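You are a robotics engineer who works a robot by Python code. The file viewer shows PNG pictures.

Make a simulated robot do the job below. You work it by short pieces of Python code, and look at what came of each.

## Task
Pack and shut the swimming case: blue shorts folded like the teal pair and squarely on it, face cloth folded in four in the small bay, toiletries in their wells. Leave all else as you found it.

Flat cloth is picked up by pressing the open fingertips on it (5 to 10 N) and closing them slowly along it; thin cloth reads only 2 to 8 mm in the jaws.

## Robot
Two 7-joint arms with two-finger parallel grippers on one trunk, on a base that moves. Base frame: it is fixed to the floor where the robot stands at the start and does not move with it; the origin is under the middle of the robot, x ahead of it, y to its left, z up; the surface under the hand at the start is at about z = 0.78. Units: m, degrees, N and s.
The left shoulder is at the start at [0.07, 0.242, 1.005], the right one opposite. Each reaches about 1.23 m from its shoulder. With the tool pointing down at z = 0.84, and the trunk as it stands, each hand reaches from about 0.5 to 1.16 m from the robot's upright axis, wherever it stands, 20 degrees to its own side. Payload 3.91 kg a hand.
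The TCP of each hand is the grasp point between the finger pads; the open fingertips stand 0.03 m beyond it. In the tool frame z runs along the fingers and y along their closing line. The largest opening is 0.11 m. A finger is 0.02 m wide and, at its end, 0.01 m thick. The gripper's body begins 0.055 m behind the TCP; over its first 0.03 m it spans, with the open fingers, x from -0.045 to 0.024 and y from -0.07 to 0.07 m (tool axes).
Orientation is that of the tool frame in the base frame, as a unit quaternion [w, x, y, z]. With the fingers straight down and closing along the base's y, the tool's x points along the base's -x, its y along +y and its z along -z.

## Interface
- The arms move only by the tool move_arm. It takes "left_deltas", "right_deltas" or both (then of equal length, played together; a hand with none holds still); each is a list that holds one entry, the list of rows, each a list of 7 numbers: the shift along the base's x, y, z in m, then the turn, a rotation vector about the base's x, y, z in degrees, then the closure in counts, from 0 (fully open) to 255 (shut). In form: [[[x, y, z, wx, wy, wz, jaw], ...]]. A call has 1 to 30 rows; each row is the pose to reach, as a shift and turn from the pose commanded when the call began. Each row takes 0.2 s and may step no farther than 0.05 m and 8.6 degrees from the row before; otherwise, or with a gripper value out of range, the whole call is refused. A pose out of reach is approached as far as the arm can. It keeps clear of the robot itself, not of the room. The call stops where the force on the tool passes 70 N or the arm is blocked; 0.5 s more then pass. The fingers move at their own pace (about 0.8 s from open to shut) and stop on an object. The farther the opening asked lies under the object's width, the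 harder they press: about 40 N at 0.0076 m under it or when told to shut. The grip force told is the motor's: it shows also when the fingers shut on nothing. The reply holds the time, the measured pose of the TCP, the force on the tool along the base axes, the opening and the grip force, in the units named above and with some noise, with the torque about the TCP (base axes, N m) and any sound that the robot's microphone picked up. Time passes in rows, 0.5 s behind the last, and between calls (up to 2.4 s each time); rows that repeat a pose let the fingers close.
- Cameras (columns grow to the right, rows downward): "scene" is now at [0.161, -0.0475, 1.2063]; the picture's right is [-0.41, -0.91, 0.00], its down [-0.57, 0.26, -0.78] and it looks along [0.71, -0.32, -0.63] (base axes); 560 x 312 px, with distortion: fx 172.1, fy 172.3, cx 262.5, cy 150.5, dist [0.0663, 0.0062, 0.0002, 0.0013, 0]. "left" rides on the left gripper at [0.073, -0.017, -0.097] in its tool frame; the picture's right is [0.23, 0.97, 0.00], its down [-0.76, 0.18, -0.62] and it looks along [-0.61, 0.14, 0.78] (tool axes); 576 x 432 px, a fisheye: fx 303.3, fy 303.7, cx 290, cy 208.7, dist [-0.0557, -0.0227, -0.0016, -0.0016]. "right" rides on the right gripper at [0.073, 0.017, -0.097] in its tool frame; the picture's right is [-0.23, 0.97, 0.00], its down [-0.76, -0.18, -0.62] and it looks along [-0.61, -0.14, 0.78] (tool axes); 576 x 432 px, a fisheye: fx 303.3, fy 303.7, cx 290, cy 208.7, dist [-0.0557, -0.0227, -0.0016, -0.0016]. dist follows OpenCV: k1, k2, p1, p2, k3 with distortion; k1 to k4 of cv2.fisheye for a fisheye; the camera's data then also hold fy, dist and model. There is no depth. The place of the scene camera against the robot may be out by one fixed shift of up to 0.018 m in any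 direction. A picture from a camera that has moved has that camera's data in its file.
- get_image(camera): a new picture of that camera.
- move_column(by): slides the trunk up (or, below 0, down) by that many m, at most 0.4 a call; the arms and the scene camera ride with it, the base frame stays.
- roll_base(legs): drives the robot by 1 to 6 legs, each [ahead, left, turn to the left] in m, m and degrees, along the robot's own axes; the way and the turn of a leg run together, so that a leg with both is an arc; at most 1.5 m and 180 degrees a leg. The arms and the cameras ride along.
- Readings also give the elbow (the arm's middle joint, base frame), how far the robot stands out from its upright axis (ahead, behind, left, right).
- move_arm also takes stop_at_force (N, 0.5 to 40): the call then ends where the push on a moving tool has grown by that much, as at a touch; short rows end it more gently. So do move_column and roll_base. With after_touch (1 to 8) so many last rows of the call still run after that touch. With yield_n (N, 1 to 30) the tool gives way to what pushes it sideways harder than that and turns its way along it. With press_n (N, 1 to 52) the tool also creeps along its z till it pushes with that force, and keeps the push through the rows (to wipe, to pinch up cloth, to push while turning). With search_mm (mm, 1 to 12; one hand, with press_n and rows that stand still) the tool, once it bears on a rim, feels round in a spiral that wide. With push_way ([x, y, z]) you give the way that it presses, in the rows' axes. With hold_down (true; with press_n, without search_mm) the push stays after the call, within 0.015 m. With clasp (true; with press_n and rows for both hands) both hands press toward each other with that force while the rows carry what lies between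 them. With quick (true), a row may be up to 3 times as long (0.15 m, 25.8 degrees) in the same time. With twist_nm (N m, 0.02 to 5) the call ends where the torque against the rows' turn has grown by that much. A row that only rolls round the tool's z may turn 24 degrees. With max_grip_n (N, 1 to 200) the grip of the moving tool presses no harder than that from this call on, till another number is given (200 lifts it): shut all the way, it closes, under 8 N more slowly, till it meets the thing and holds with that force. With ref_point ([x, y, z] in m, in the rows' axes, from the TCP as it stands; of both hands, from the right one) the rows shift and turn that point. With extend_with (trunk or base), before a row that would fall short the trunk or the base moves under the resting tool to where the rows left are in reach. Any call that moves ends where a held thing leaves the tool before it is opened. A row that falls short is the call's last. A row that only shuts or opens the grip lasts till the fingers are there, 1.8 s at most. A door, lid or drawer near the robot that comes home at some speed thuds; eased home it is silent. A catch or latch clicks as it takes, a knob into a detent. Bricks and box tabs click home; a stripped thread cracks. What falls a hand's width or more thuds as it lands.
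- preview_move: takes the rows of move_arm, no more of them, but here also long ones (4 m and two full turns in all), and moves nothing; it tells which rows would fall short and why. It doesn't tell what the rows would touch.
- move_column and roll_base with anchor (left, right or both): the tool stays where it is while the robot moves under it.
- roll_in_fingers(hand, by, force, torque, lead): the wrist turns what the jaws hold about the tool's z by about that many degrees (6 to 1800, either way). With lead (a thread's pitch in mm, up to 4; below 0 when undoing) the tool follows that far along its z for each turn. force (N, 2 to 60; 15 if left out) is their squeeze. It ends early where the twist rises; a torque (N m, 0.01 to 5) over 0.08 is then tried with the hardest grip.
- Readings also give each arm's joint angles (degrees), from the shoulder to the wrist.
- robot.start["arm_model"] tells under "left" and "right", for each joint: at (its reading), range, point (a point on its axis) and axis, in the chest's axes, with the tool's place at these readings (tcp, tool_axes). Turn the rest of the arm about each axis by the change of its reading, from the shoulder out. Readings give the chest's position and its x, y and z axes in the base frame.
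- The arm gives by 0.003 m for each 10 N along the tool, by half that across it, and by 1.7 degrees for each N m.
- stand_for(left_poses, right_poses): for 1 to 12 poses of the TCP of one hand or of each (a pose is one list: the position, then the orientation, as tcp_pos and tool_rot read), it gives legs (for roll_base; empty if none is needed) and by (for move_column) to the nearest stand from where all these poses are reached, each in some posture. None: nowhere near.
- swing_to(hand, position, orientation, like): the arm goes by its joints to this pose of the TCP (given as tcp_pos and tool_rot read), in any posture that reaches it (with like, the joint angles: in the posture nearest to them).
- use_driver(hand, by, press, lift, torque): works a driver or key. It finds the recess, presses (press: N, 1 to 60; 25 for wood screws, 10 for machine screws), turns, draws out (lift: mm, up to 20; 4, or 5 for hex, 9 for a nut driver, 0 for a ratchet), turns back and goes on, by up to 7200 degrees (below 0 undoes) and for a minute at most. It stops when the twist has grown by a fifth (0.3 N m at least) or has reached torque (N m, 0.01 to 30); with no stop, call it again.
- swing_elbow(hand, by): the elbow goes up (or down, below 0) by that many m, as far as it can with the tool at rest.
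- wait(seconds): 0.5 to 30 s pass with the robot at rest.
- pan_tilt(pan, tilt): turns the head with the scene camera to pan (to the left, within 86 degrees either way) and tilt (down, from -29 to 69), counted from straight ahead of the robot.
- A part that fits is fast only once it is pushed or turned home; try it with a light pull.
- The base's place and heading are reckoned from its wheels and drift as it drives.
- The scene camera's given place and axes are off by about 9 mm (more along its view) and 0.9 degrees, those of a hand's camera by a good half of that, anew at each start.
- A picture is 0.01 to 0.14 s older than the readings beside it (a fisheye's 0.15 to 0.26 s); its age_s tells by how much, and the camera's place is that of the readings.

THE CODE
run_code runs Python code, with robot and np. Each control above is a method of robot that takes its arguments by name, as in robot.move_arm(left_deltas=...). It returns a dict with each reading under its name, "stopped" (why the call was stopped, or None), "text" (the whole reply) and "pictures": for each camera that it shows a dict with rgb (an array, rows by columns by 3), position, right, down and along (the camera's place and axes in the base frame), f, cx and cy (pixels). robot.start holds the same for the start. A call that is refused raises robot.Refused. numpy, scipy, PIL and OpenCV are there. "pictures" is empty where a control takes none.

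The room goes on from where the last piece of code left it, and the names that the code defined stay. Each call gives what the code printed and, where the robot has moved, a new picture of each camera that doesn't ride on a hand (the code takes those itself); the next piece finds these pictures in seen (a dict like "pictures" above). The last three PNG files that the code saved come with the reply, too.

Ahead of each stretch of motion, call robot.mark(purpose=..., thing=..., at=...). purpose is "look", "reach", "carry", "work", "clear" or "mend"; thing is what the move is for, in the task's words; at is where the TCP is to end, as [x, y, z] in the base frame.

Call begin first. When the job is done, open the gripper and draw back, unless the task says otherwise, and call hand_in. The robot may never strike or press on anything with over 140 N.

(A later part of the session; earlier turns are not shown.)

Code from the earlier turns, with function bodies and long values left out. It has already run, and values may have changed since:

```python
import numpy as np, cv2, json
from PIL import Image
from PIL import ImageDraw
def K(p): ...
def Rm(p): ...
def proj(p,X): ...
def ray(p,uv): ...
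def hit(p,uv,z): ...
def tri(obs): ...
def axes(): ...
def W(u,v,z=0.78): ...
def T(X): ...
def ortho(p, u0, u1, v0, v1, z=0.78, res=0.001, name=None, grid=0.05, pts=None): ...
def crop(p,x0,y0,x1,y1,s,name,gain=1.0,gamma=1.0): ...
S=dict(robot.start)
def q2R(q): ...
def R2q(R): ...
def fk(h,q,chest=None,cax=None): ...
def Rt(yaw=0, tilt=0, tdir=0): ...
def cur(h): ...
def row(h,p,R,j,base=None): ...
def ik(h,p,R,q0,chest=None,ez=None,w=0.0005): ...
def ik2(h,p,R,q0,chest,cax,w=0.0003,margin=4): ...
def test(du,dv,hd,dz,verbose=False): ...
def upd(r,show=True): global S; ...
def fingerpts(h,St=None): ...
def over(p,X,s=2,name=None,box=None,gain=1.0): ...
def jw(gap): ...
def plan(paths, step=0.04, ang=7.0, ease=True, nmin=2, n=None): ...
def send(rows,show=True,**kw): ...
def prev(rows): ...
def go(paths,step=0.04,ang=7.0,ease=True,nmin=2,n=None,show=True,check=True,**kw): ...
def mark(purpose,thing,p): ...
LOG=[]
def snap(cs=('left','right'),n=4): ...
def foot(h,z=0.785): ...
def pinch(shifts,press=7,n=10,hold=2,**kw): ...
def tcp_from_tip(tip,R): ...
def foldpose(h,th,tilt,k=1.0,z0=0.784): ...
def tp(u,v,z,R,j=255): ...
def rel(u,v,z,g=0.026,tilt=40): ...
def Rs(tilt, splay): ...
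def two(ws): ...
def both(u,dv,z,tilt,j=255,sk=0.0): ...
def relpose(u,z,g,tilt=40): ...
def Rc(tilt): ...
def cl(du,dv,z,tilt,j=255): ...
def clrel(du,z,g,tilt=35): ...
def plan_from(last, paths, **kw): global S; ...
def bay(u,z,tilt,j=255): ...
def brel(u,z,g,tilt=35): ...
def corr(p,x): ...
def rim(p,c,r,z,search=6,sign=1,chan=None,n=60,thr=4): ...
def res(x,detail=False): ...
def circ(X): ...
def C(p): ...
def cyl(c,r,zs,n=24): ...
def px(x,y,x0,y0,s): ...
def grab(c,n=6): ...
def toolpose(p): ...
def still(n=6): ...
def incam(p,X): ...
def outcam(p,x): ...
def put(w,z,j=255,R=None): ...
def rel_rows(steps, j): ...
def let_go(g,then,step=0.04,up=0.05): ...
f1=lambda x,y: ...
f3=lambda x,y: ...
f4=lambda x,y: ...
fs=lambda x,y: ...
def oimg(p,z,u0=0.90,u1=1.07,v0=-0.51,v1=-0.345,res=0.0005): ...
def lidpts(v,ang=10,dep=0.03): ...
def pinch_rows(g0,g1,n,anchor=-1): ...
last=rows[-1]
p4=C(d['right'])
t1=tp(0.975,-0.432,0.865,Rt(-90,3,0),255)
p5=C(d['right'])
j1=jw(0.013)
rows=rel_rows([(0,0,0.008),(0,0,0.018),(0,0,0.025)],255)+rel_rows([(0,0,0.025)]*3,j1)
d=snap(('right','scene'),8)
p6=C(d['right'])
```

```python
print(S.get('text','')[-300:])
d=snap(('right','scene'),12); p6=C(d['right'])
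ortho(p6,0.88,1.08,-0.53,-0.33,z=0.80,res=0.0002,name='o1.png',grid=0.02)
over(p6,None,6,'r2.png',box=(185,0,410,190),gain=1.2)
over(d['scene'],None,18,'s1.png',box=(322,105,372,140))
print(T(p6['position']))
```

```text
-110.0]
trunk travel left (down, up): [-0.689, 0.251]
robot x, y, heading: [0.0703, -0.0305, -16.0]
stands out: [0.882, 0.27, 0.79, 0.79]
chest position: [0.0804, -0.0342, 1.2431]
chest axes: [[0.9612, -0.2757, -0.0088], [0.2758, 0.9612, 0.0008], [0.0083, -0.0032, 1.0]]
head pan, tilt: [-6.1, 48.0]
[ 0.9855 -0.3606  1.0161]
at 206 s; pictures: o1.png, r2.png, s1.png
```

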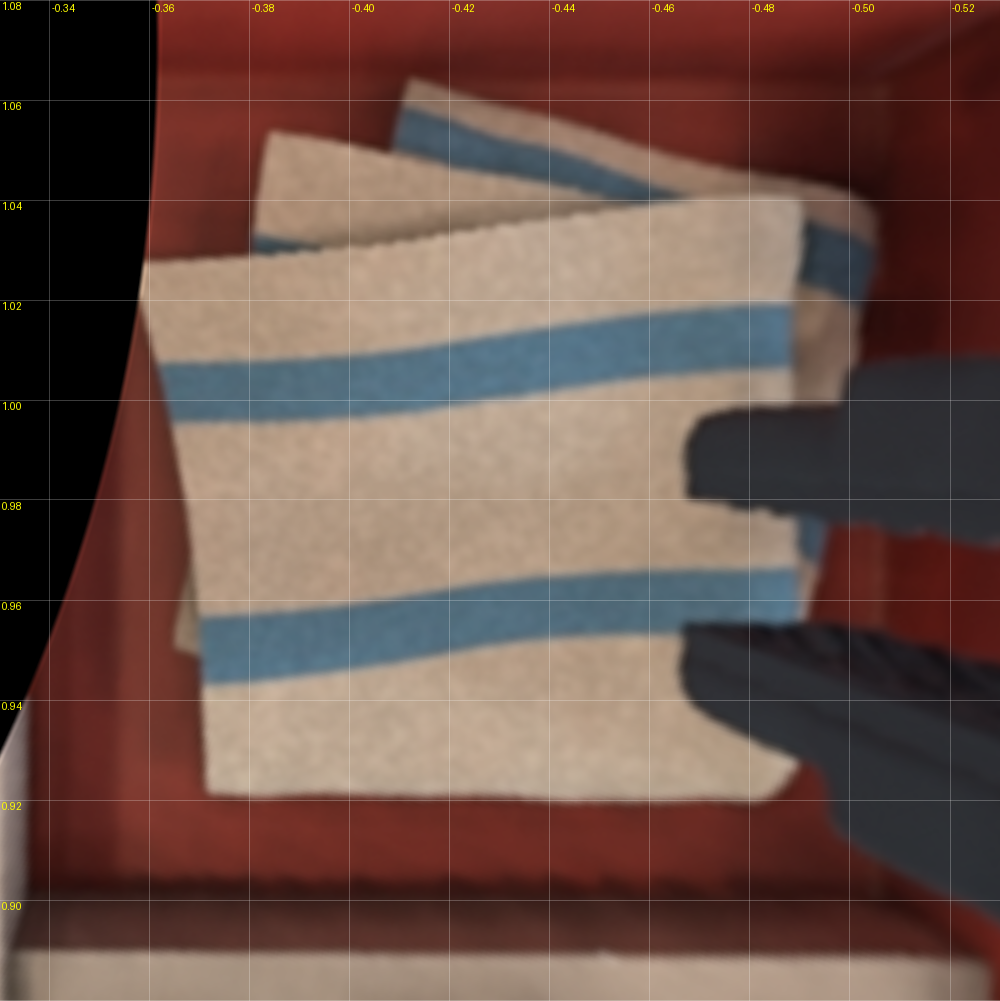

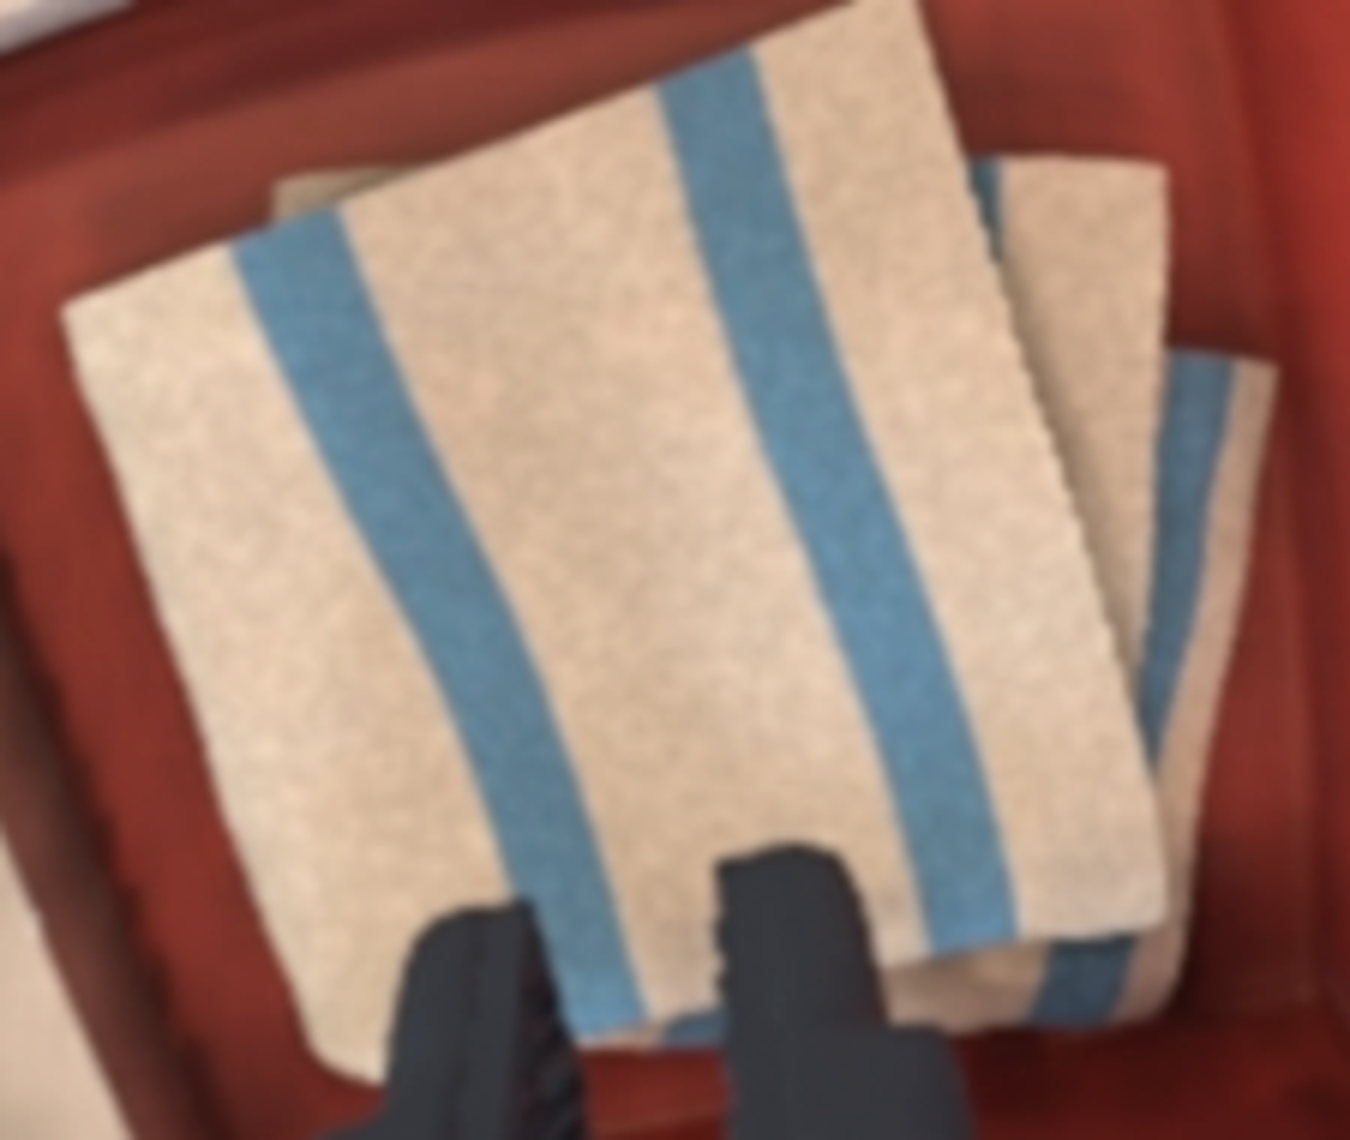

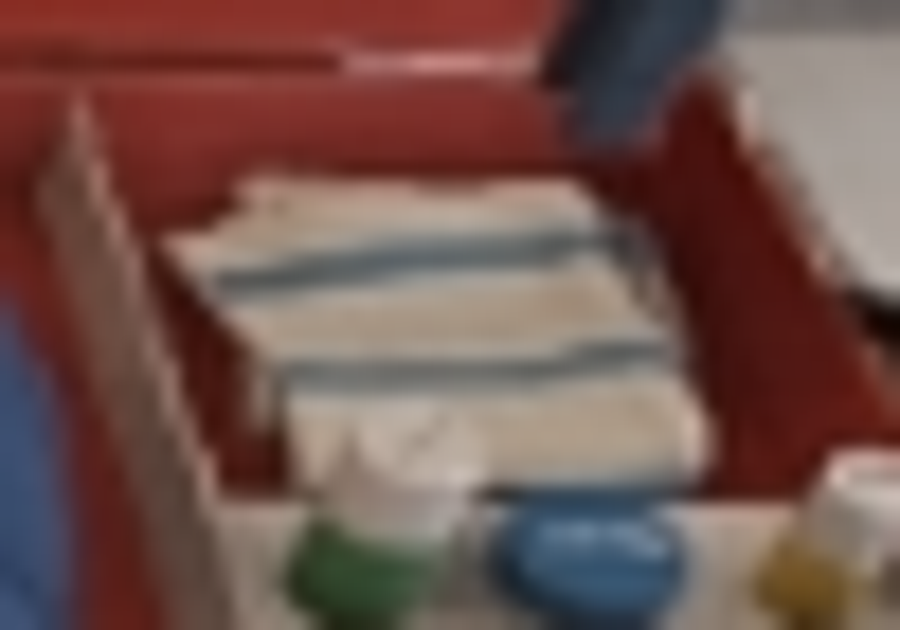

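```python
for i,d_ in enumerate(LOG):
    s=d_['S']
    try:
        R_=q2R(s['right_tool_rot']); zax=T(R_.apply([0,0,1.]))
        print(i,s.get('time_s'),[k for k in d_ if k!='S'],'R',np.round(T(np.array(s['right_tcp_pos'])),3),s['right_gripper_width'],'z',np.round(zax,2),'L',np.round(T(np.array(s['left_tcp_pos'])),3),s['left_gripper_width'])
    except Exception as e: print(i,e)
```

```text
0 8.2 ['scene', 'left', 'right'] R [ 0.683 -0.153  1.035] 0.1102 z [-0. -0. -1.] L [0.619 0.42  0.951] 0.1102
1 11.5 ['left', 'right', 'scene'] R [0.79  0.05  0.991] 0.0851 z [ 0.   -0.01 -1.  ] L [0.625 0.454 0.913] 0.085
2 15.1 ['left', 'right'] R [0.925 0.39  0.85 ] 0.0459 z [ 0.  0. -1.] L [0.63  0.478 0.843] 0.0459
3 16.9 ['left', 'right'] R [0.925 0.386 0.814] 0.0459 z [ 0. -0. -1.] L [0.628 0.477 0.812] 0.0459
4 19.5 ['left', 'right'] R [0.924 0.37  0.814] 0.0076 z [-0.  0. -1.] L [0.629 0.46  0.812] 0.007
5 23.6 ['left', 'right', 'scene'] R [0.925 0.222 0.888] 0.0073 z [-0.    0.42 -0.91] L [0.63  0.185 0.97 ] 0.0053
6 26.0 ['left', 'right', 'scene'] R [0.923 0.163 0.828] 0.0069 z [ 0.    0.64 -0.77] L [0.627 0.075 0.825] 0.0037
7 27.7 ['left', 'right'] R [0.923 0.163 0.828] 0.0069 z [ 0.    0.65 -0.76] L [0.627 0.075 0.825] 0.0037
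8 31.1 ['left', 'right', 'scene'] R [0.91  0.092 0.898] 0.0398 z [-0.    0.18 -0.98] L [0.64  0.022 0.898] 0.0397
9 33.9 ['left', 'right'] R [0.88  0.231 0.827] 0.0056 z [-0.   -0.01 -1.  ] L [0.676 0.187 0.827] 0.0055
10 37.2 ['left', 'right', 'scene'] R [0.89  0.18  0.815] 0.11 z [ 0.01 -0.02 -1.  ] L [0.686 0.136 0.819] 0.1096
11 40.1 ['left', 'right', 'scene'] R [0.86  0.091 0.914] 0.0898 z [-0. -0. -1.] L [0.691 0.222 0.906] 0.0898
12 43.4 ['left', 'right', 'scene'] R [0.753 0.084 0.83 ] 0.0702 z [-0.    0.12 -0.99] L [0.752 0.232 0.828] 0.0699
13 50.8 ['left', 'right', 'scene'] R [0.752 0.092 0.815] 0.0106 z [-0.    0.09 -1.  ] L [0.752 0.232 0.815] 0.0091
14 54.4 ['left', 'right', 'scene'] R [0.815 0.03  1.069] 0.0098 z [ 0.14  0.08 -0.99] L [0.814 0.171 1.07 ] 0.0088
15 54.4 ['left', 'right'] R [0.815 0.03  1.069] 0.0098 z [ 0.14  0.08 -0.99] L [0.814 0.171 1.07 ] 0.0088
16 62.4 ['left', 'right', 'scene'] R [ 1.001 -0.257  1.009] 0.0091 z [ 0.54  0.09 -0.84] L [ 1.005 -0.115  1.009] 0.0084
17 65.9 ['left', 'right', 'scene'] R [ 0.902 -0.256  0.913] 0.0091 z [ 0.57  0.09 -0.82] L [ 0.903 -0.114  0.912] 0.0084
18 67.6 ['left', 'right', 'scene'] R [ 0.841 -0.25   0.841] 0.009 z [ 0.64  0.08 -0.76] L [ 0.843 -0.112  0.843] 0.0083
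19 70.7 ['left', 'right', 'scene'] R [ 0.71 -0.27  0.94] 0.0501 z [ 0.24 -0.   -0.97] L [ 0.714 -0.108  0.94 ] 0.0493
20 80.7 ['left', 'right', 'scene'] R [ 0.641 -0.272  0.814] 0.0045 z [-0. -0. -1.] L [ 0.647 -0.099  0.814] 0.007
21 83.9 ['left', 'right', 'scene'] R [ 0.541 -0.252  0.912] 0.0044 z [-0.44  0.01 -0.9 ] L [ 0.546 -0.078  0.912] 0.0062
22 87.0 ['left', 'right', 'scene'] R [ 0.665 -0.252  0.821] 0.0044 z [-0.57  0.   -0.82] L [ 0.671 -0.078  0.823] 0.0062
23 93.2 ['left', 'right', 'scene'] R [ 0.613 -0.169  0.89 ] 0.0563 z [-0. -0. -1.] L [0.689 0.4   0.959] 0.0901
24 98.3 ['right', 'scene'] R [ 0.615 -0.161  0.818] 0.0082 z [-0.  0. -1.] L [0.689 0.4   0.959] 0.0901
25 103.0 ['right', 'scene'] R [ 0.875 -0.391  0.98 ] 0.0081 z [ 0.31 -0.01 -0.95] L [0.69  0.398 0.96 ] 0.0901
26 107.2 ['right', 'scene'] R [ 1.025 -0.422  0.916] 0.0081 z [ 0.5   0.01 -0.87] L [0.689 0.398 0.96 ] 0.0901
27 109.6 ['right', 'scene'] R [ 0.944 -0.423  0.876] 0.0081 z [ 0.62 -0.   -0.78] L [0.689 0.398 0.96 ] 0.0901
28 110.9 ['right', 'scene'] R [ 0.918 -0.422  0.827] 0.0081 z [ 0.57 -0.   -0.82] L [0.69  0.398 0.96 ] 0.0901
29 113.6 ['right', 'scene'] R [ 0.849 -0.41   0.931] 0.0751 z [ 0.07 -0.   -1.  ] L [0.69  0.398 0.96 ] 0.0901
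30 116.1 ['right'] R [ 0.565 -0.357  0.924] 0.066 z [-0.01  0.   -1.  ] L [0.69  0.398 0.96 ] 0.0901
31 118.7 ['right'] R [ 0.56  -0.361  0.858] 0.0184 z [-0.  0. -1.] L [0.689 0.398 0.96 ] 0.0901
32 118.7 ['right', 'scene', 'left'] R [ 0.56  -0.361  0.858] 0.0184 z [-0.  0. -1.] L [0.689 0.398 0.96 ] 0.0901
33 118.7 ['right'] R [ 0.56  -0.361  0.858] 0.0184 z [-0.  0. -1.] L [0.689 0.398 0.96 ] 0.0901
34 120.7 ['right'] R [ 0.592 -0.389  0.868] 0.0742 z [-0. -0. -1.] L [0.689 0.398 0.96 ] 0.0901
35 121.9 ['right'] R [ 0.596 -0.439  0.855] 0.0559 z [ 0. -0. -1.] L [0.689 0.398 0.96 ] 0.0901
36 123.2 ['right'] R [ 0.596 -0.439  0.861] 0.0327 z [-0.  0. -1.] L [0.689 0.397 0.96 ] 0.0901
37 135.1 ['right', 'scene'] R [0.555 0.079 0.914] 0.0598 z [-0. -0. -1.] L [0.689 0.4   0.959] 0.0901
38 154.0 ['right', 'scene'] R [0.566 0.171 0.889] 0.0783 z [ 0. -0. -1.] L [0.69 0.4  0.96] 0.0901
39 168.6 ['right', 'scene'] R [ 0.925 -0.359  1.05 ] 0.0593 z [ 0.13 -0.   -0.99] L [0.69  0.4   0.959] 0.0901
40 170.5 ['right'] R [ 0.949 -0.424  0.852] 0.0525 z [ 0.01  0.   -1.  ] L [0.69  0.399 0.96 ] 0.0901
41 174.2 ['right', 'scene'] R [ 0.968 -0.423  0.827] 0.0118 z [-0.01  0.   -1.  ] L [0.691 0.399 0.96 ] 0.0901
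42 176.0 ['right', 'scene'] R [ 1.013 -0.424  0.896] 0.0115 z [ 0.31 -0.   -0.95] L [0.69  0.398 0.959] 0.0901
43 176.0 ['right', 'scene'] R [ 1.013 -0.424  0.896] 0.0115 z [ 0.31 -0.   -0.95] L [0.69  0.398 0.959] 0.0901
44 178.1 ['right', 'scene'] R [ 0.961 -0.421  0.835] 0.0115 z [ 0.01 -0.   -1.  ] L [0.69  0.399 0.959] 0.0901
45 178.1 ['right'] R [ 0.961 -0.421  0.835] 0.0115 z [ 0.01 -0.   -1.  ] L [0.69  0.399 0.959] 0.0901
46 181.0 ['right', 'scene'] R [ 0.94  -0.423  0.829] 0.0537 z [-0.  0. -1.] L [0.69  0.399 0.959] 0.0901
47 182.2 ['right', 'scene'] R [ 0.95  -0.405  0.915] 0.0748 z [ 0.07 -0.   -1.  ] L [0.69  0.399 0.959] 0.0901
48 182.2 ['right', 'scene'] R [ 0.95  -0.405  0.915] 0.0748 z [ 0.07 -0.   -1.  ] L [0.69  0.399 0.959] 0.0901
49 187.3 ['right', 'scene'] R [ 0.97  -0.443  0.832] 0.082 z [ 0.02  0.   -1.  ] L [0.69  0.399 0.959] 0.0901
50 190.1 ['right', 'scene'] R [ 0.932 -0.441  0.829] 0.0446 z [ 0.02  0.   -1.  ] L [0.69  0.399 0.959] 0.0901
51 191.7 ['right', 'scene'] R [ 0.95  -0.415  0.924] 0.0502 z [-0.  0. -1.] L [0.69  0.398 0.959] 0.0901
52 191.7 ['right', 'scene'] R [ 0.95  -0.415  0.924] 0.0502 z [-0.  0. -1.] L [0.69  0.398 0.959] 0.0901
53 193.7 ['right', 'scene'] R [ 0.966 -0.306  0.923] 0.0997 z [-0. -0. -1.] L [0.69  0.399 0.959] 0.0901
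54 196.0 ['right'] R [ 1.012 -0.431  0.852] 0.0403 z [-0.08  0.   -1.  ] L [0.69  0.399 0.959] 0.0901
55 198.0 ['right'] R [ 1.013 -0.431  0.828] 0.0402 z [-0.08  0.   -1.  ] L [0.69  0.399 0.959] 0.0901
56 198.0 ['right'] R [ 1.013 -0.431  0.828] 0.0402 z [-0.08  0.   -1.  ] L [0.69  0.399 0.959] 0.0901
57 199.9 ['right'] R [ 1.005 -0.432  0.829] 0.0251 z [-0.08 -0.   -1.  ] L [0.69  0.399 0.959] 0.0901
58 201.7 ['right'] R [ 0.997 -0.432  0.83 ] 0.0099 z [-0.08  0.   -1.  ] L [0.69  0.399 0.959] 0.0901
59 203.2 ['right', 'scene'] R [ 0.972 -0.433  0.893] 0.009 z [ 0.04 -0.   -1.  ] L [0.69  0.399 0.959] 0.0901
60 205.6 ['right', 'scene'] R [ 0.973 -0.432  0.92 ] 0.0122 z [ 0.05 -0.   -1.  ] L [0.69  0.398 0.96 ] 0.0901
61 205.6 ['right', 'scene'] R [ 0.973 -0.432  0.92 ] 0.0122 z [ 0.05 -0.   -1.  ] L [0.69  0.398 0.96 ] 0.0901
at 206 s; pictures: none, as the robot has not moved
```

```python
def sheet(idx,name,cam='right',box=(100,0,500,300),s=1.25):
    ims=[]
    for i in idx:
        a=LOG[i][cam]['rgb'][box[1]:box[3],box[0]:box[2]]
        I=Image.fromarray(a).resize((int(a.shape[1]*s),int(a.shape[0]*s)),Image.BICUBIC); ImageDraw.Draw(I).text((4,4),str(i),fill=(255,255,0)); ims.append(I)
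    w,h=ims[0].size; M=Image.new('RGB',(w*3,h*((len(ims)+2)//3)))
    for k,I in enumerate(ims): M.paste(I,((k%3)*w,(k//3)*h))
    M.save(name)
sheet([23,24,25,26,27,28,29,39,40],'m1.png')
sheet([41,42,44,46,47,49],'m2.png')
sheet([25,26,27,28,29,39],'m3.png',cam='scene',box=(310,80,400,165),s=6)
```

```text
at 206 s; pictures: m1.png, m2.png, m3.png
```

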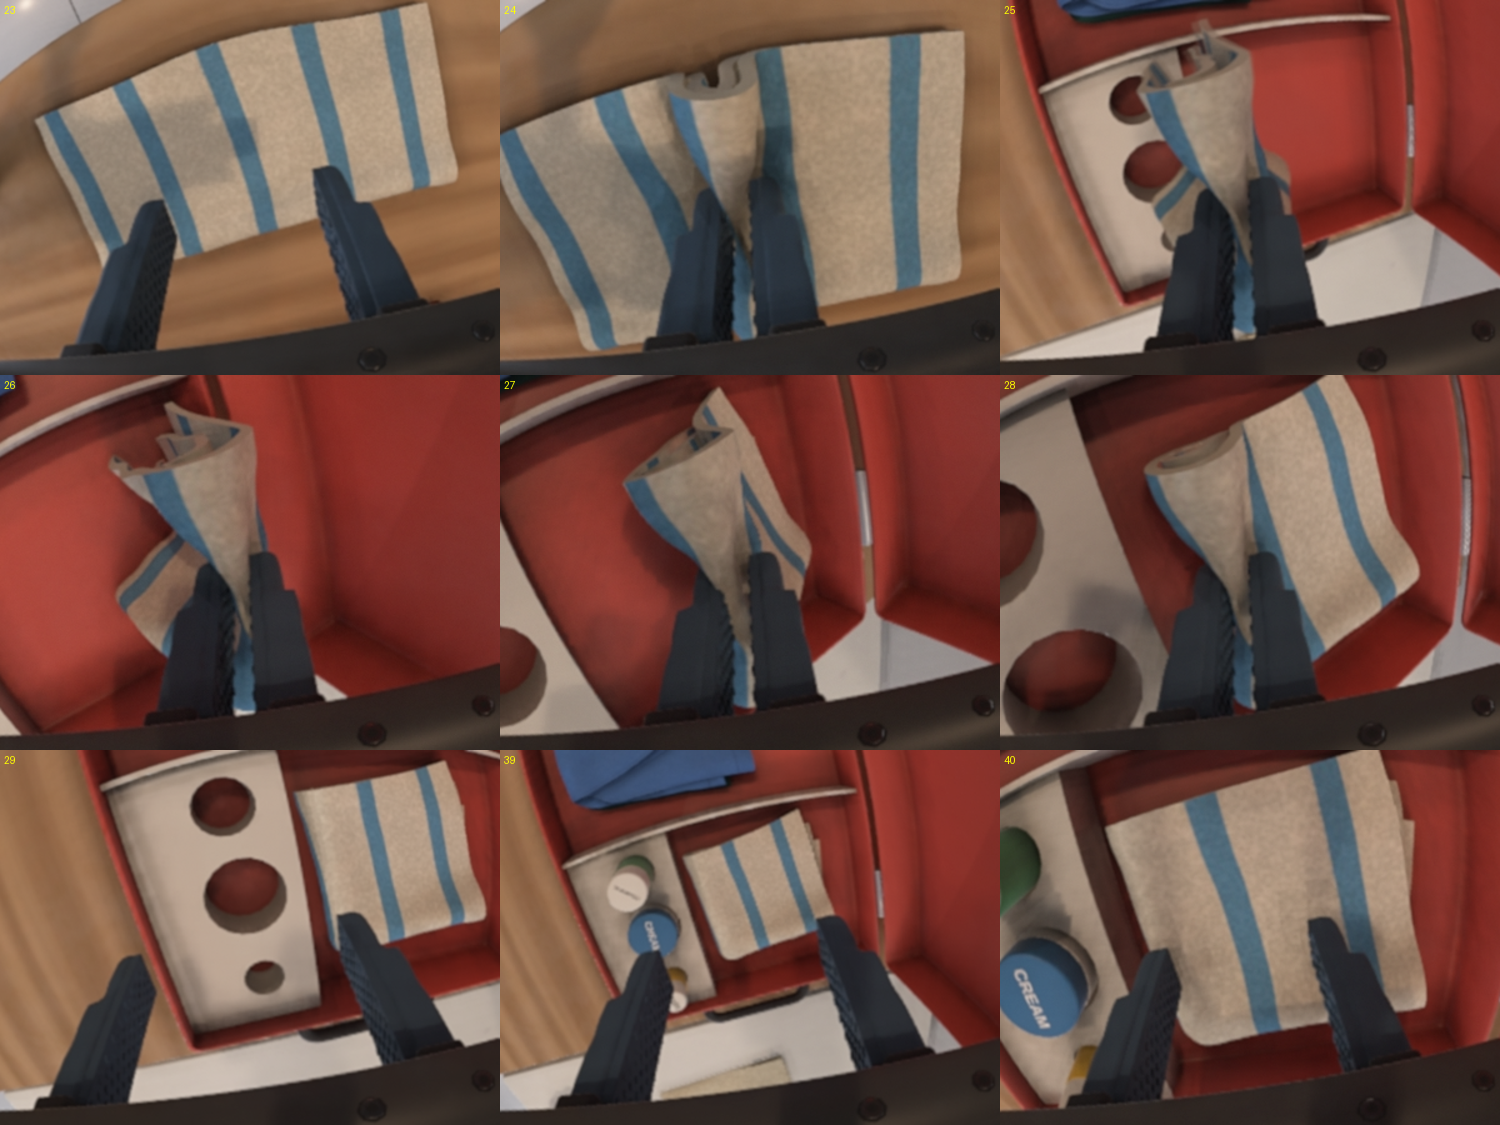

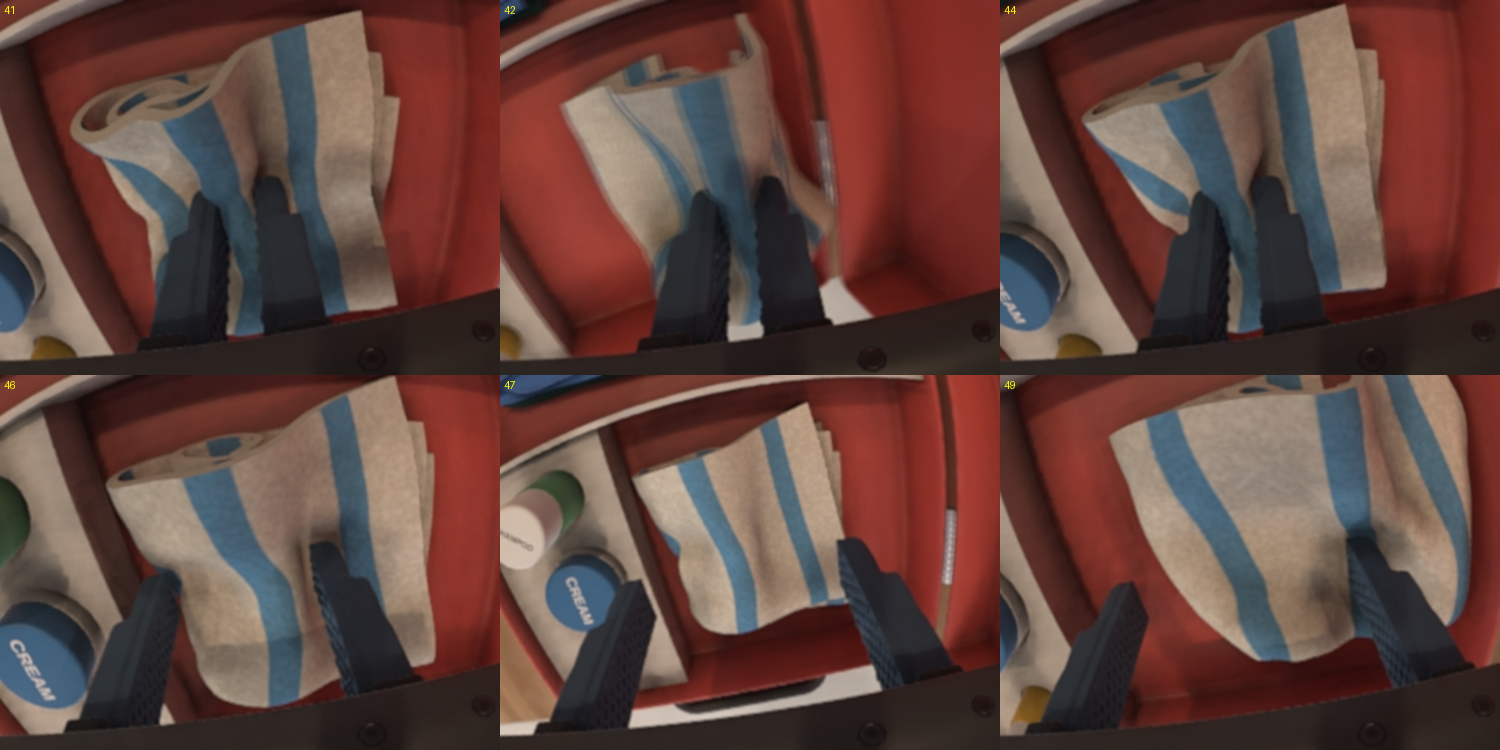

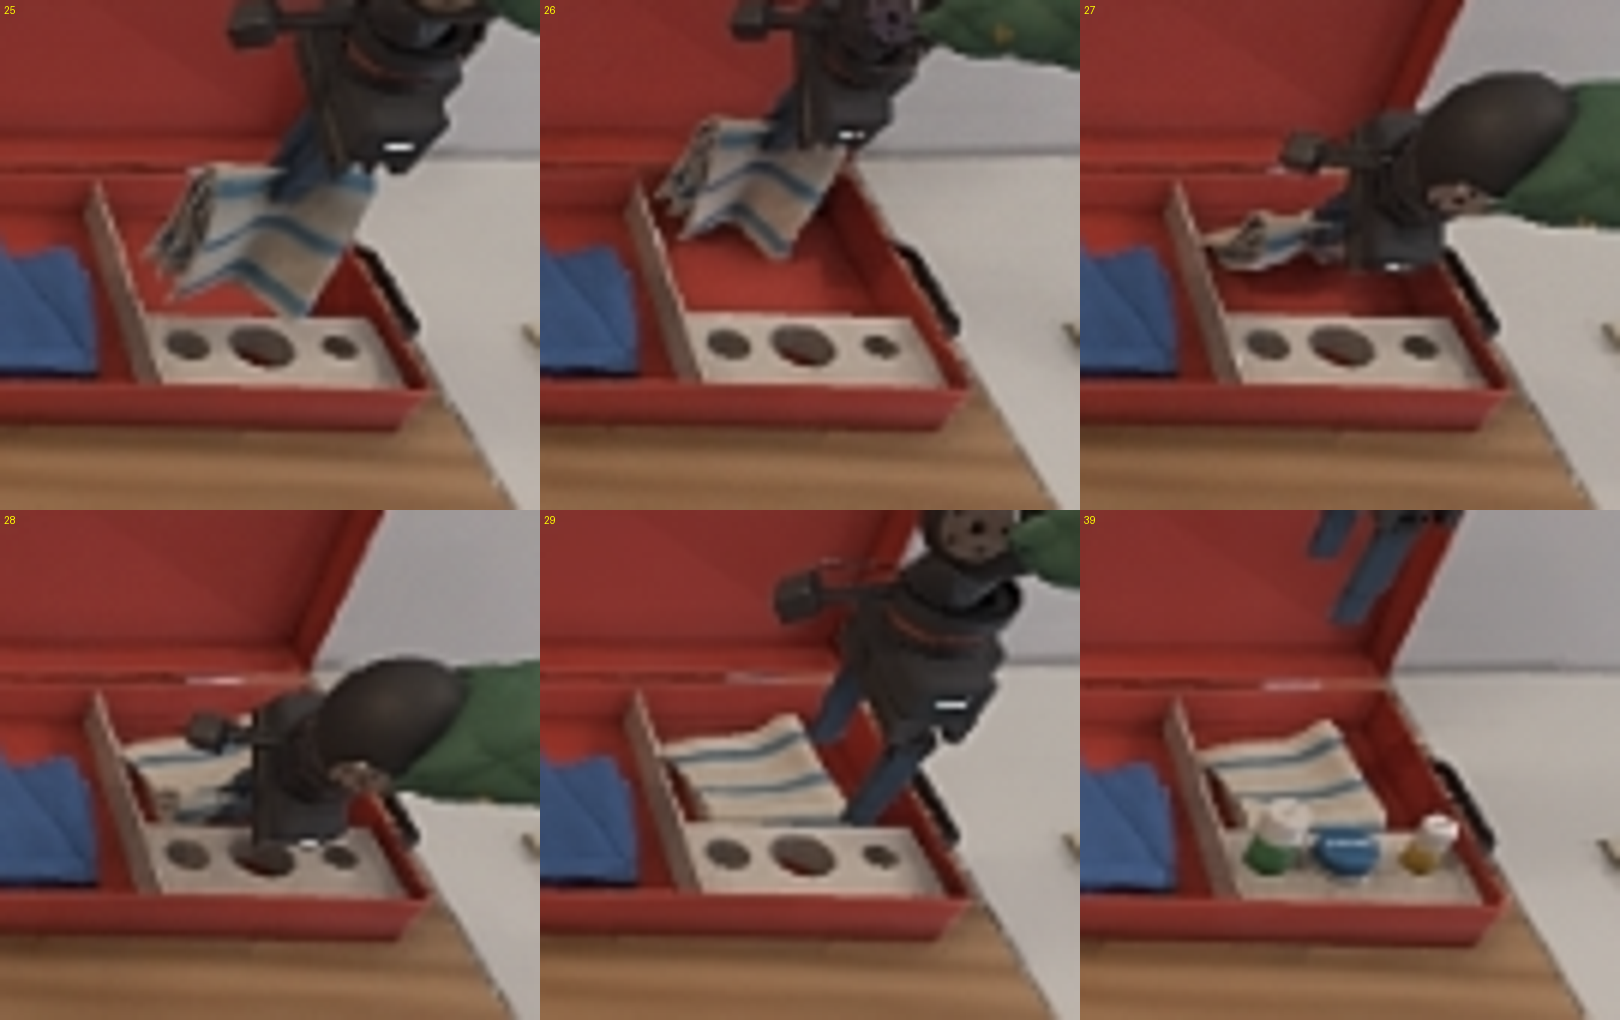

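```python
Rc=Rt(-45,10,-135)
jc=jw(0.036)
mark('mend','face cloth',tp(1.005,-0.382,0.792,Rc)[0])
r=go({'right':[tp(1.008,-0.365,0.855,Rc,jc)]},step=0.03)
d=snap(('right',),10); p7=C(d['right'])
print(T(p7['position']))
over(p7,None,2,'r1.png',gain=1.2)
ortho(p7,0.90,1.08,-0.46,-0.32,z=0.79,res=0.0002,name='o1.png',grid=0.01)
```

```text
t=208.5 stopped=None
left T=[0.6887 0.3989 0.9597] F=[-0.4, -0.5, 0.5] w=0.0901 g=0.1 elbow=[0.33 0.75 1.24] q=[90.7, 62.2, -101.3, 119.1, 84.9, -80.1, -0.8]
right T=[ 1.0104 -0.3607  0.8819] F=[0.1, 0.5, 0.5] w=0.0362 g=0.0 elbow=[ 0.6  -0.57  1.19] q=[82.2, 51.0, -95.8, 75.4, -94.0, 86.8, -102.2]
right joints allow a turn about the tool's z of: [270.0, -60.0]
[ 0.9849 -0.2871  0.9749]
at 209 s; pictures: scene, r1.png, o1.png
```

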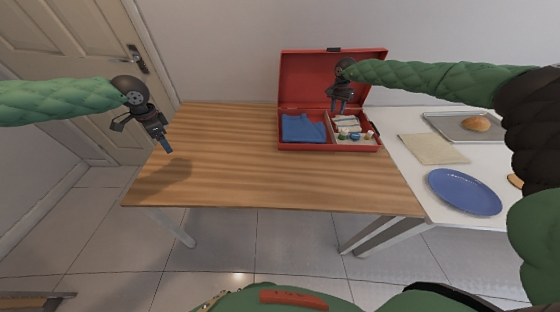

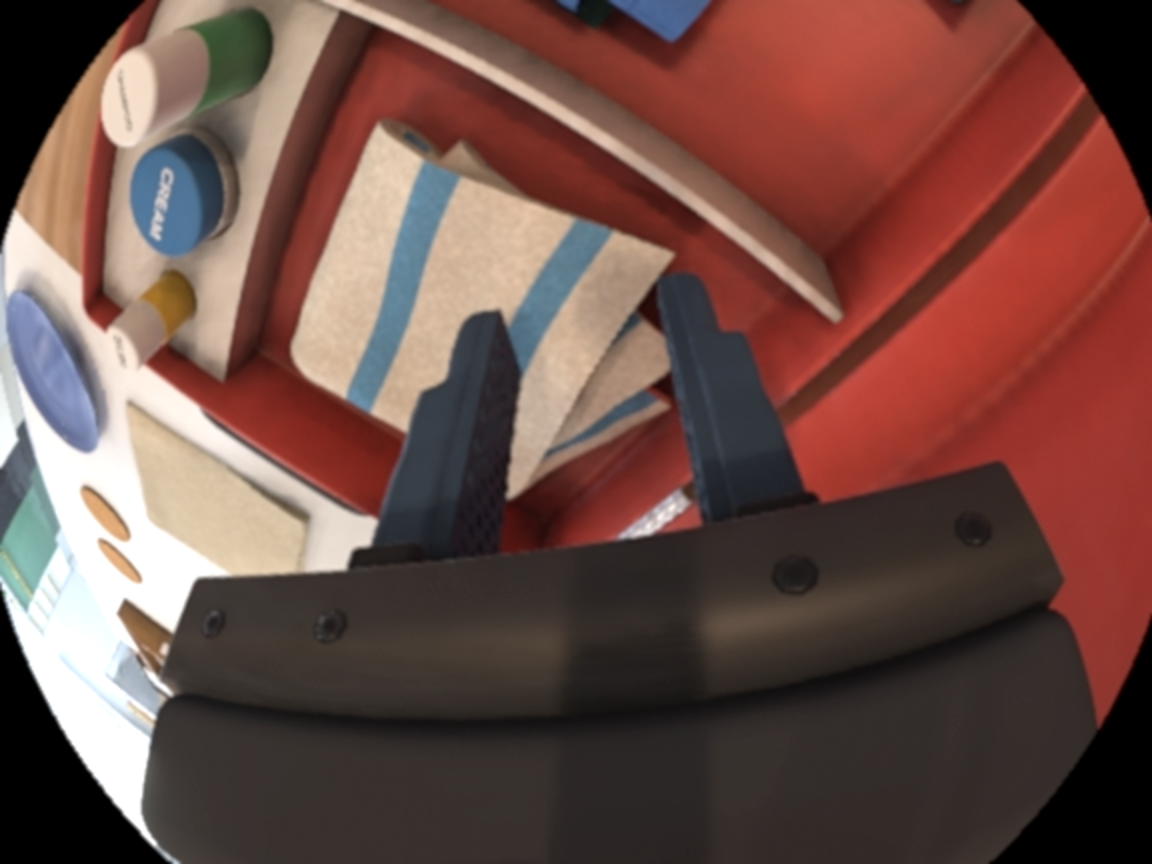

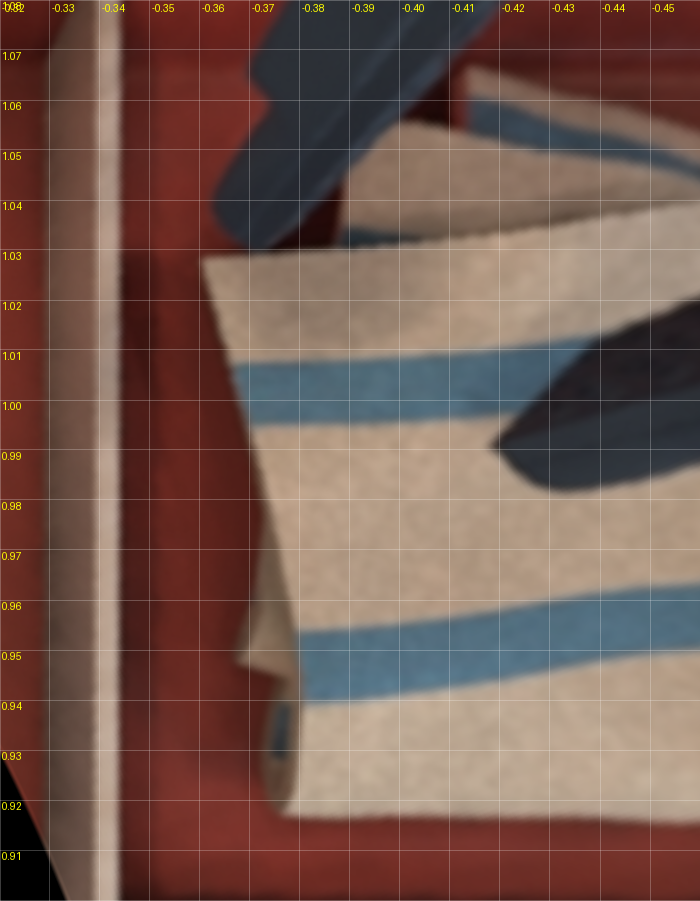

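```python
Rc2=Rt(-75,6,-165); jc=jw(0.042)
mark('mend','face cloth',tp(1.013,-0.371,0.79,Rc2)[0])
r=go({'right':[tp(1.013,-0.371,0.818,Rc2,jc)]},step=0.025)
pT=T(cur('right')[0]); want=T(tp(1.013,-0.371,0.818,Rc2)[0]); e=want-pT; print(e)
r=send({'right':rel_rows([(e[0]*min(1,k/2),e[1]*min(1,k/2),-0.005*k) for k in range(1,9)],jc)},stop_at_force=5)
print(T(np.array(S['right_moment'])), T(np.array(S['right_wrist_force'])))
print(foot('right'))
d=snap(('right',),8); p8=C(d['right'])
over(p8,None,2,'r1.png',gain=1.2)
```

```text
t=210.3 stopped=None
left T=[0.6888 0.3989 0.9595] F=[0.4, 1.0, 0.4] w=0.0901 g=0.0 elbow=[0.33 0.75 1.24] q=[90.9, 62.2, -101.2, 119.1, 85.1, -80.3, -0.9]
right T=[ 1.0181 -0.3715  0.8501] F=[0.6, 0.7, -0.6] w=0.042 g=0.0 elbow=[ 0.59 -0.58  1.17] q=[79.7, 51.6, -95.1, 73.3, -91.3, 81.0, -74.6]
right joints allow a turn about the tool's z of: [240.0, -90.0]
[-0.0021  0.0013 -0.0023]
t=212.4 stopped=stopped in row 8 (right hand): the force on the tool changed by as much as was asked; the commanded pose now lies on the row's line, as far along as the tool got
left T=[0.689  0.399  0.9593] F=[-0.6, -0.6, -0.3] w=0.0901 g=0.0 elbow=[0.33 0.74 1.24] q=[90.9, 62.2, -101.2, 119.1, 85.1, -80.3, -0.9]
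right T=[ 1.0162 -0.3696  0.8226] F=[-0.6, 0.3, 1.7] w=0.042 g=0.8 elbow=[ 0.59 -0.57  1.16] q=[77.9, 50.9, -95.2, 72.1, -91.8, 79.5, -74.9]
right joints allow a turn about the tool's z of: [240.0, -90.0]
stopped in row 8 (right hand): the force on the tool changed by as much as was asked; the commanded pose now lies on the row's line, as far along as the tool got
[-0.0539  0.0964 -0.01  ] [-0.6701  0.03    1.7   ]
[[ 0.9903 -0.3663  0.795 ]
 [ 0.9954 -0.3856  0.7952]
 [ 0.9807 -0.3688  0.7961]
 [ 1.0307 -0.3557  0.7904]
 [ 1.0358 -0.375   0.7905]
 [ 1.0403 -0.3531  0.7893]]
at 212 s; pictures: scene, r1.png
```

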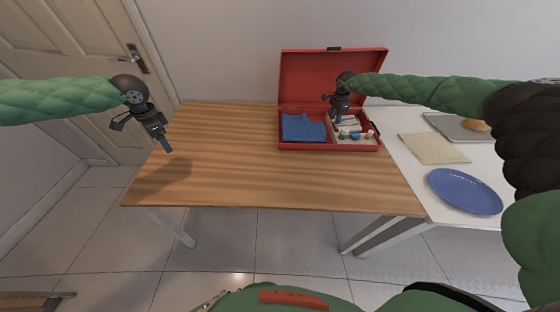

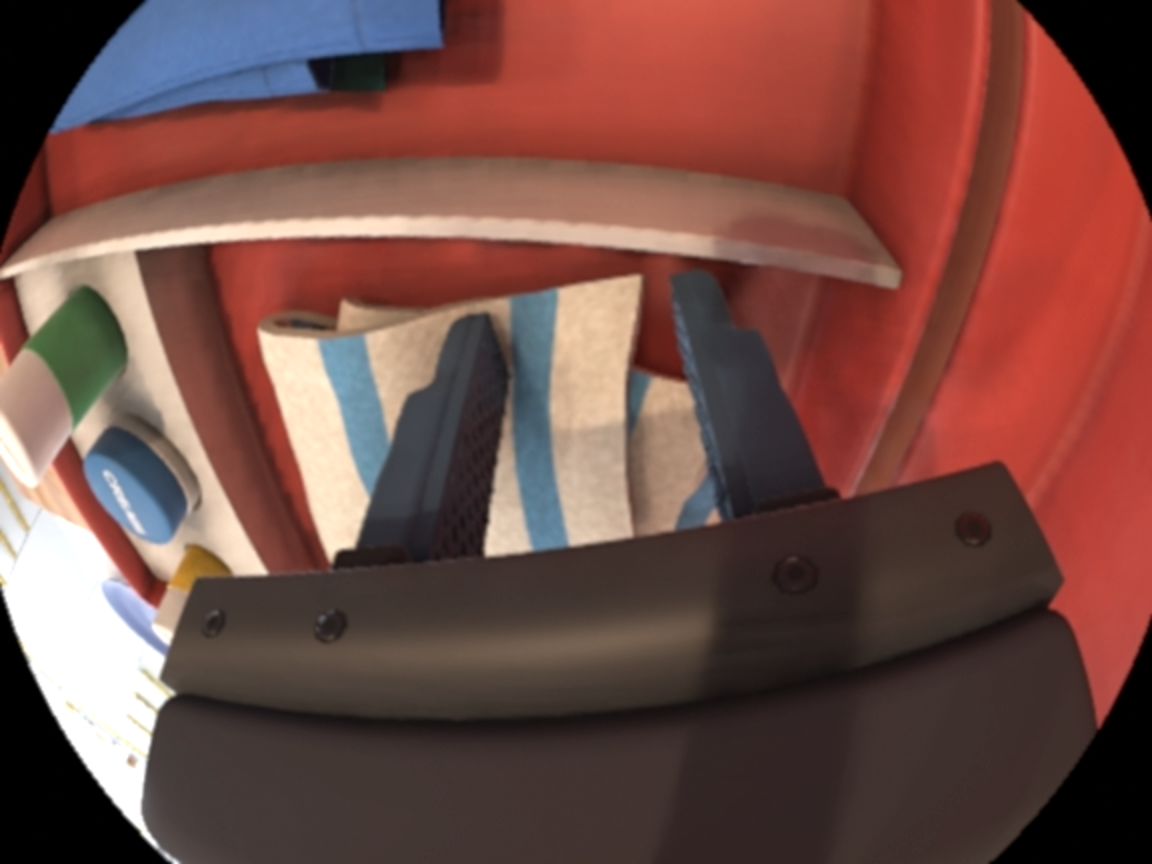

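```python
c=np.array([np.sin(np.radians(75)),np.cos(np.radians(75))])
rows=[]
for k in range(1,10):
    g=0.042-(0.042-0.004)*k/9; s_=-(0.042-g)/2
    rows+=rel_rows([(s_*c[0],s_*c[1],0)],jw(g))
rows+=[rows[-1][:6]+[255]]*2
r=send({'right':rows},press_n=3)
print(foot('right'))
d=snap(('right',),8); p9=C(d['right'])
over(p9,None,2,'r1.png',gain=1.2)
```

```text
t=215.2 stopped=None
left T=[0.6889 0.399  0.9595] F=[-0.2, -0.4, -0.1] w=0.0901 g=0.1 elbow=[0.33 0.75 1.24] q=[90.9, 62.2, -101.2, 119.1, 85.1, -80.3, -0.9]
right T=[ 0.9968 -0.3729  0.8246] F=[2.1, -0.8, 3.0] w=0.004 g=40.2 elbow=[ 0.58 -0.59  1.16] q=[77.7, 53.1, -95.1, 75.8, -92.3, 78.9, -73.3]
right joints allow a turn about the tool's z of: [240.0, -90.0]
[[ 0.9894 -0.3646  0.7949]
 [ 0.9945 -0.384   0.795 ]
 [ 0.9798 -0.3671  0.796 ]
 [ 0.9933 -0.3636  0.7945]
 [ 0.9983 -0.383   0.7946]
 [ 1.0029 -0.3611  0.7935]]
at 215 s; pictures: scene, r1.png
```

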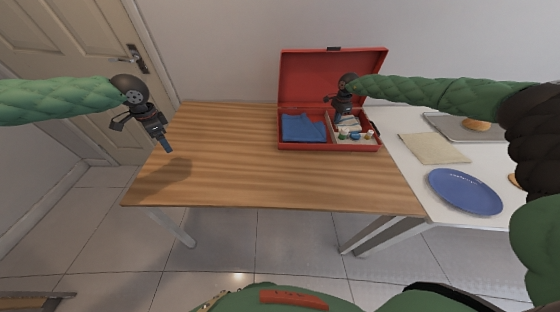

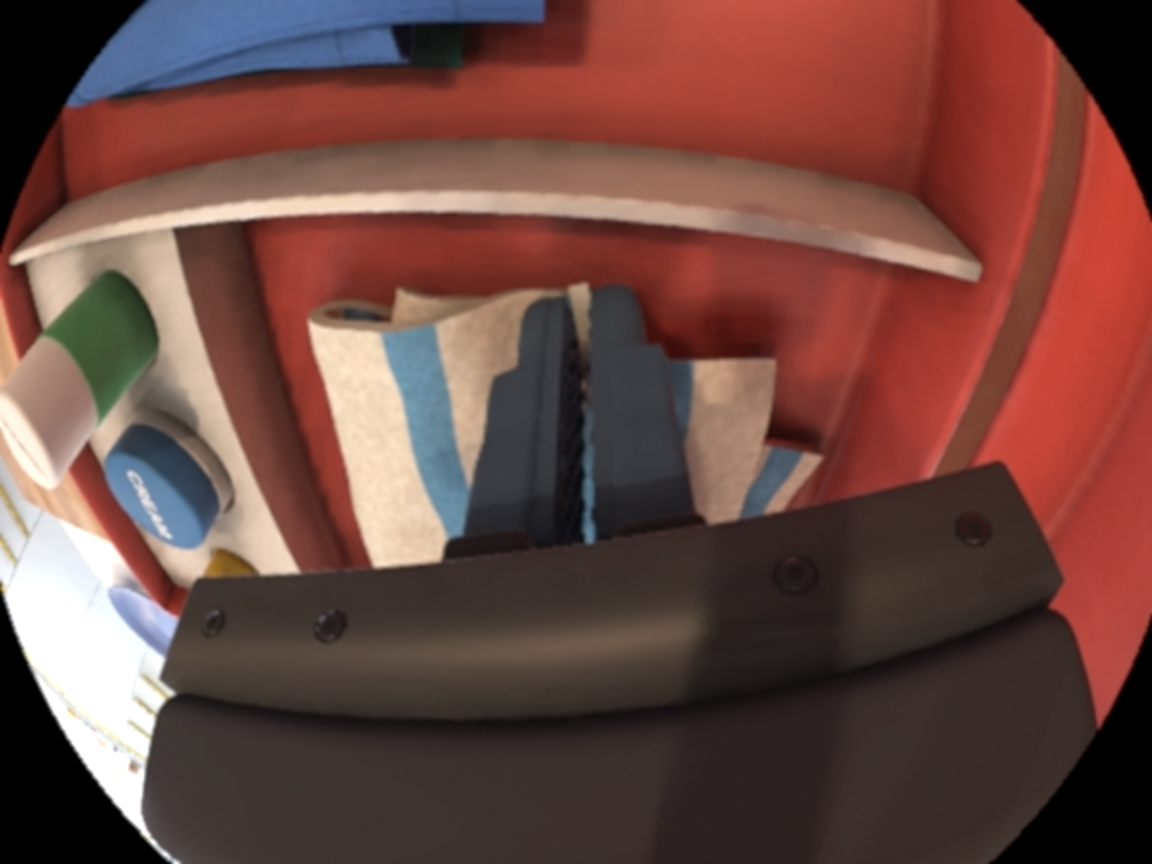

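```python
Rh=Rt(-70,0,0)
path=[tp(0.985,-0.40,0.90,Rt(-75,3,-165)),tp(0.975,-0.42,1.03,Rh),tp(0.965,-0.41,1.18,Rh)]
mark('mend','face cloth',path[-1][0])
r=go({'right':path},step=0.03)
d=snap(('right','scene'),6); p10=C(d['right'])
over(p10,None,2,'r1.png',gain=1.1)
over(d['scene'],None,6,'s1.png',box=(280,0,440,165))
```

```text
t=218.9 stopped=None
left T=[0.6889 0.3985 0.9596] F=[0.1, -0.2, 0.2] w=0.0901 g=0.1 elbow=[0.33 0.75 1.24] q=[91.1, 62.2, -101.0, 119.1, 85.3, -80.5, -0.9]
right T=[ 0.9645 -0.4106  1.2061] F=[0.3, 0.2, 0.6] w=0.004 g=39.7 elbow=[ 0.52 -0.64  1.29] q=[100.1, 61.7, -86.3, 85.9, -85.9, 102.8, -77.2]
right joints allow a turn about the tool's z of: [250.0, -90.0]
at 220 s; pictures: scene, r1.png, s1.png
```

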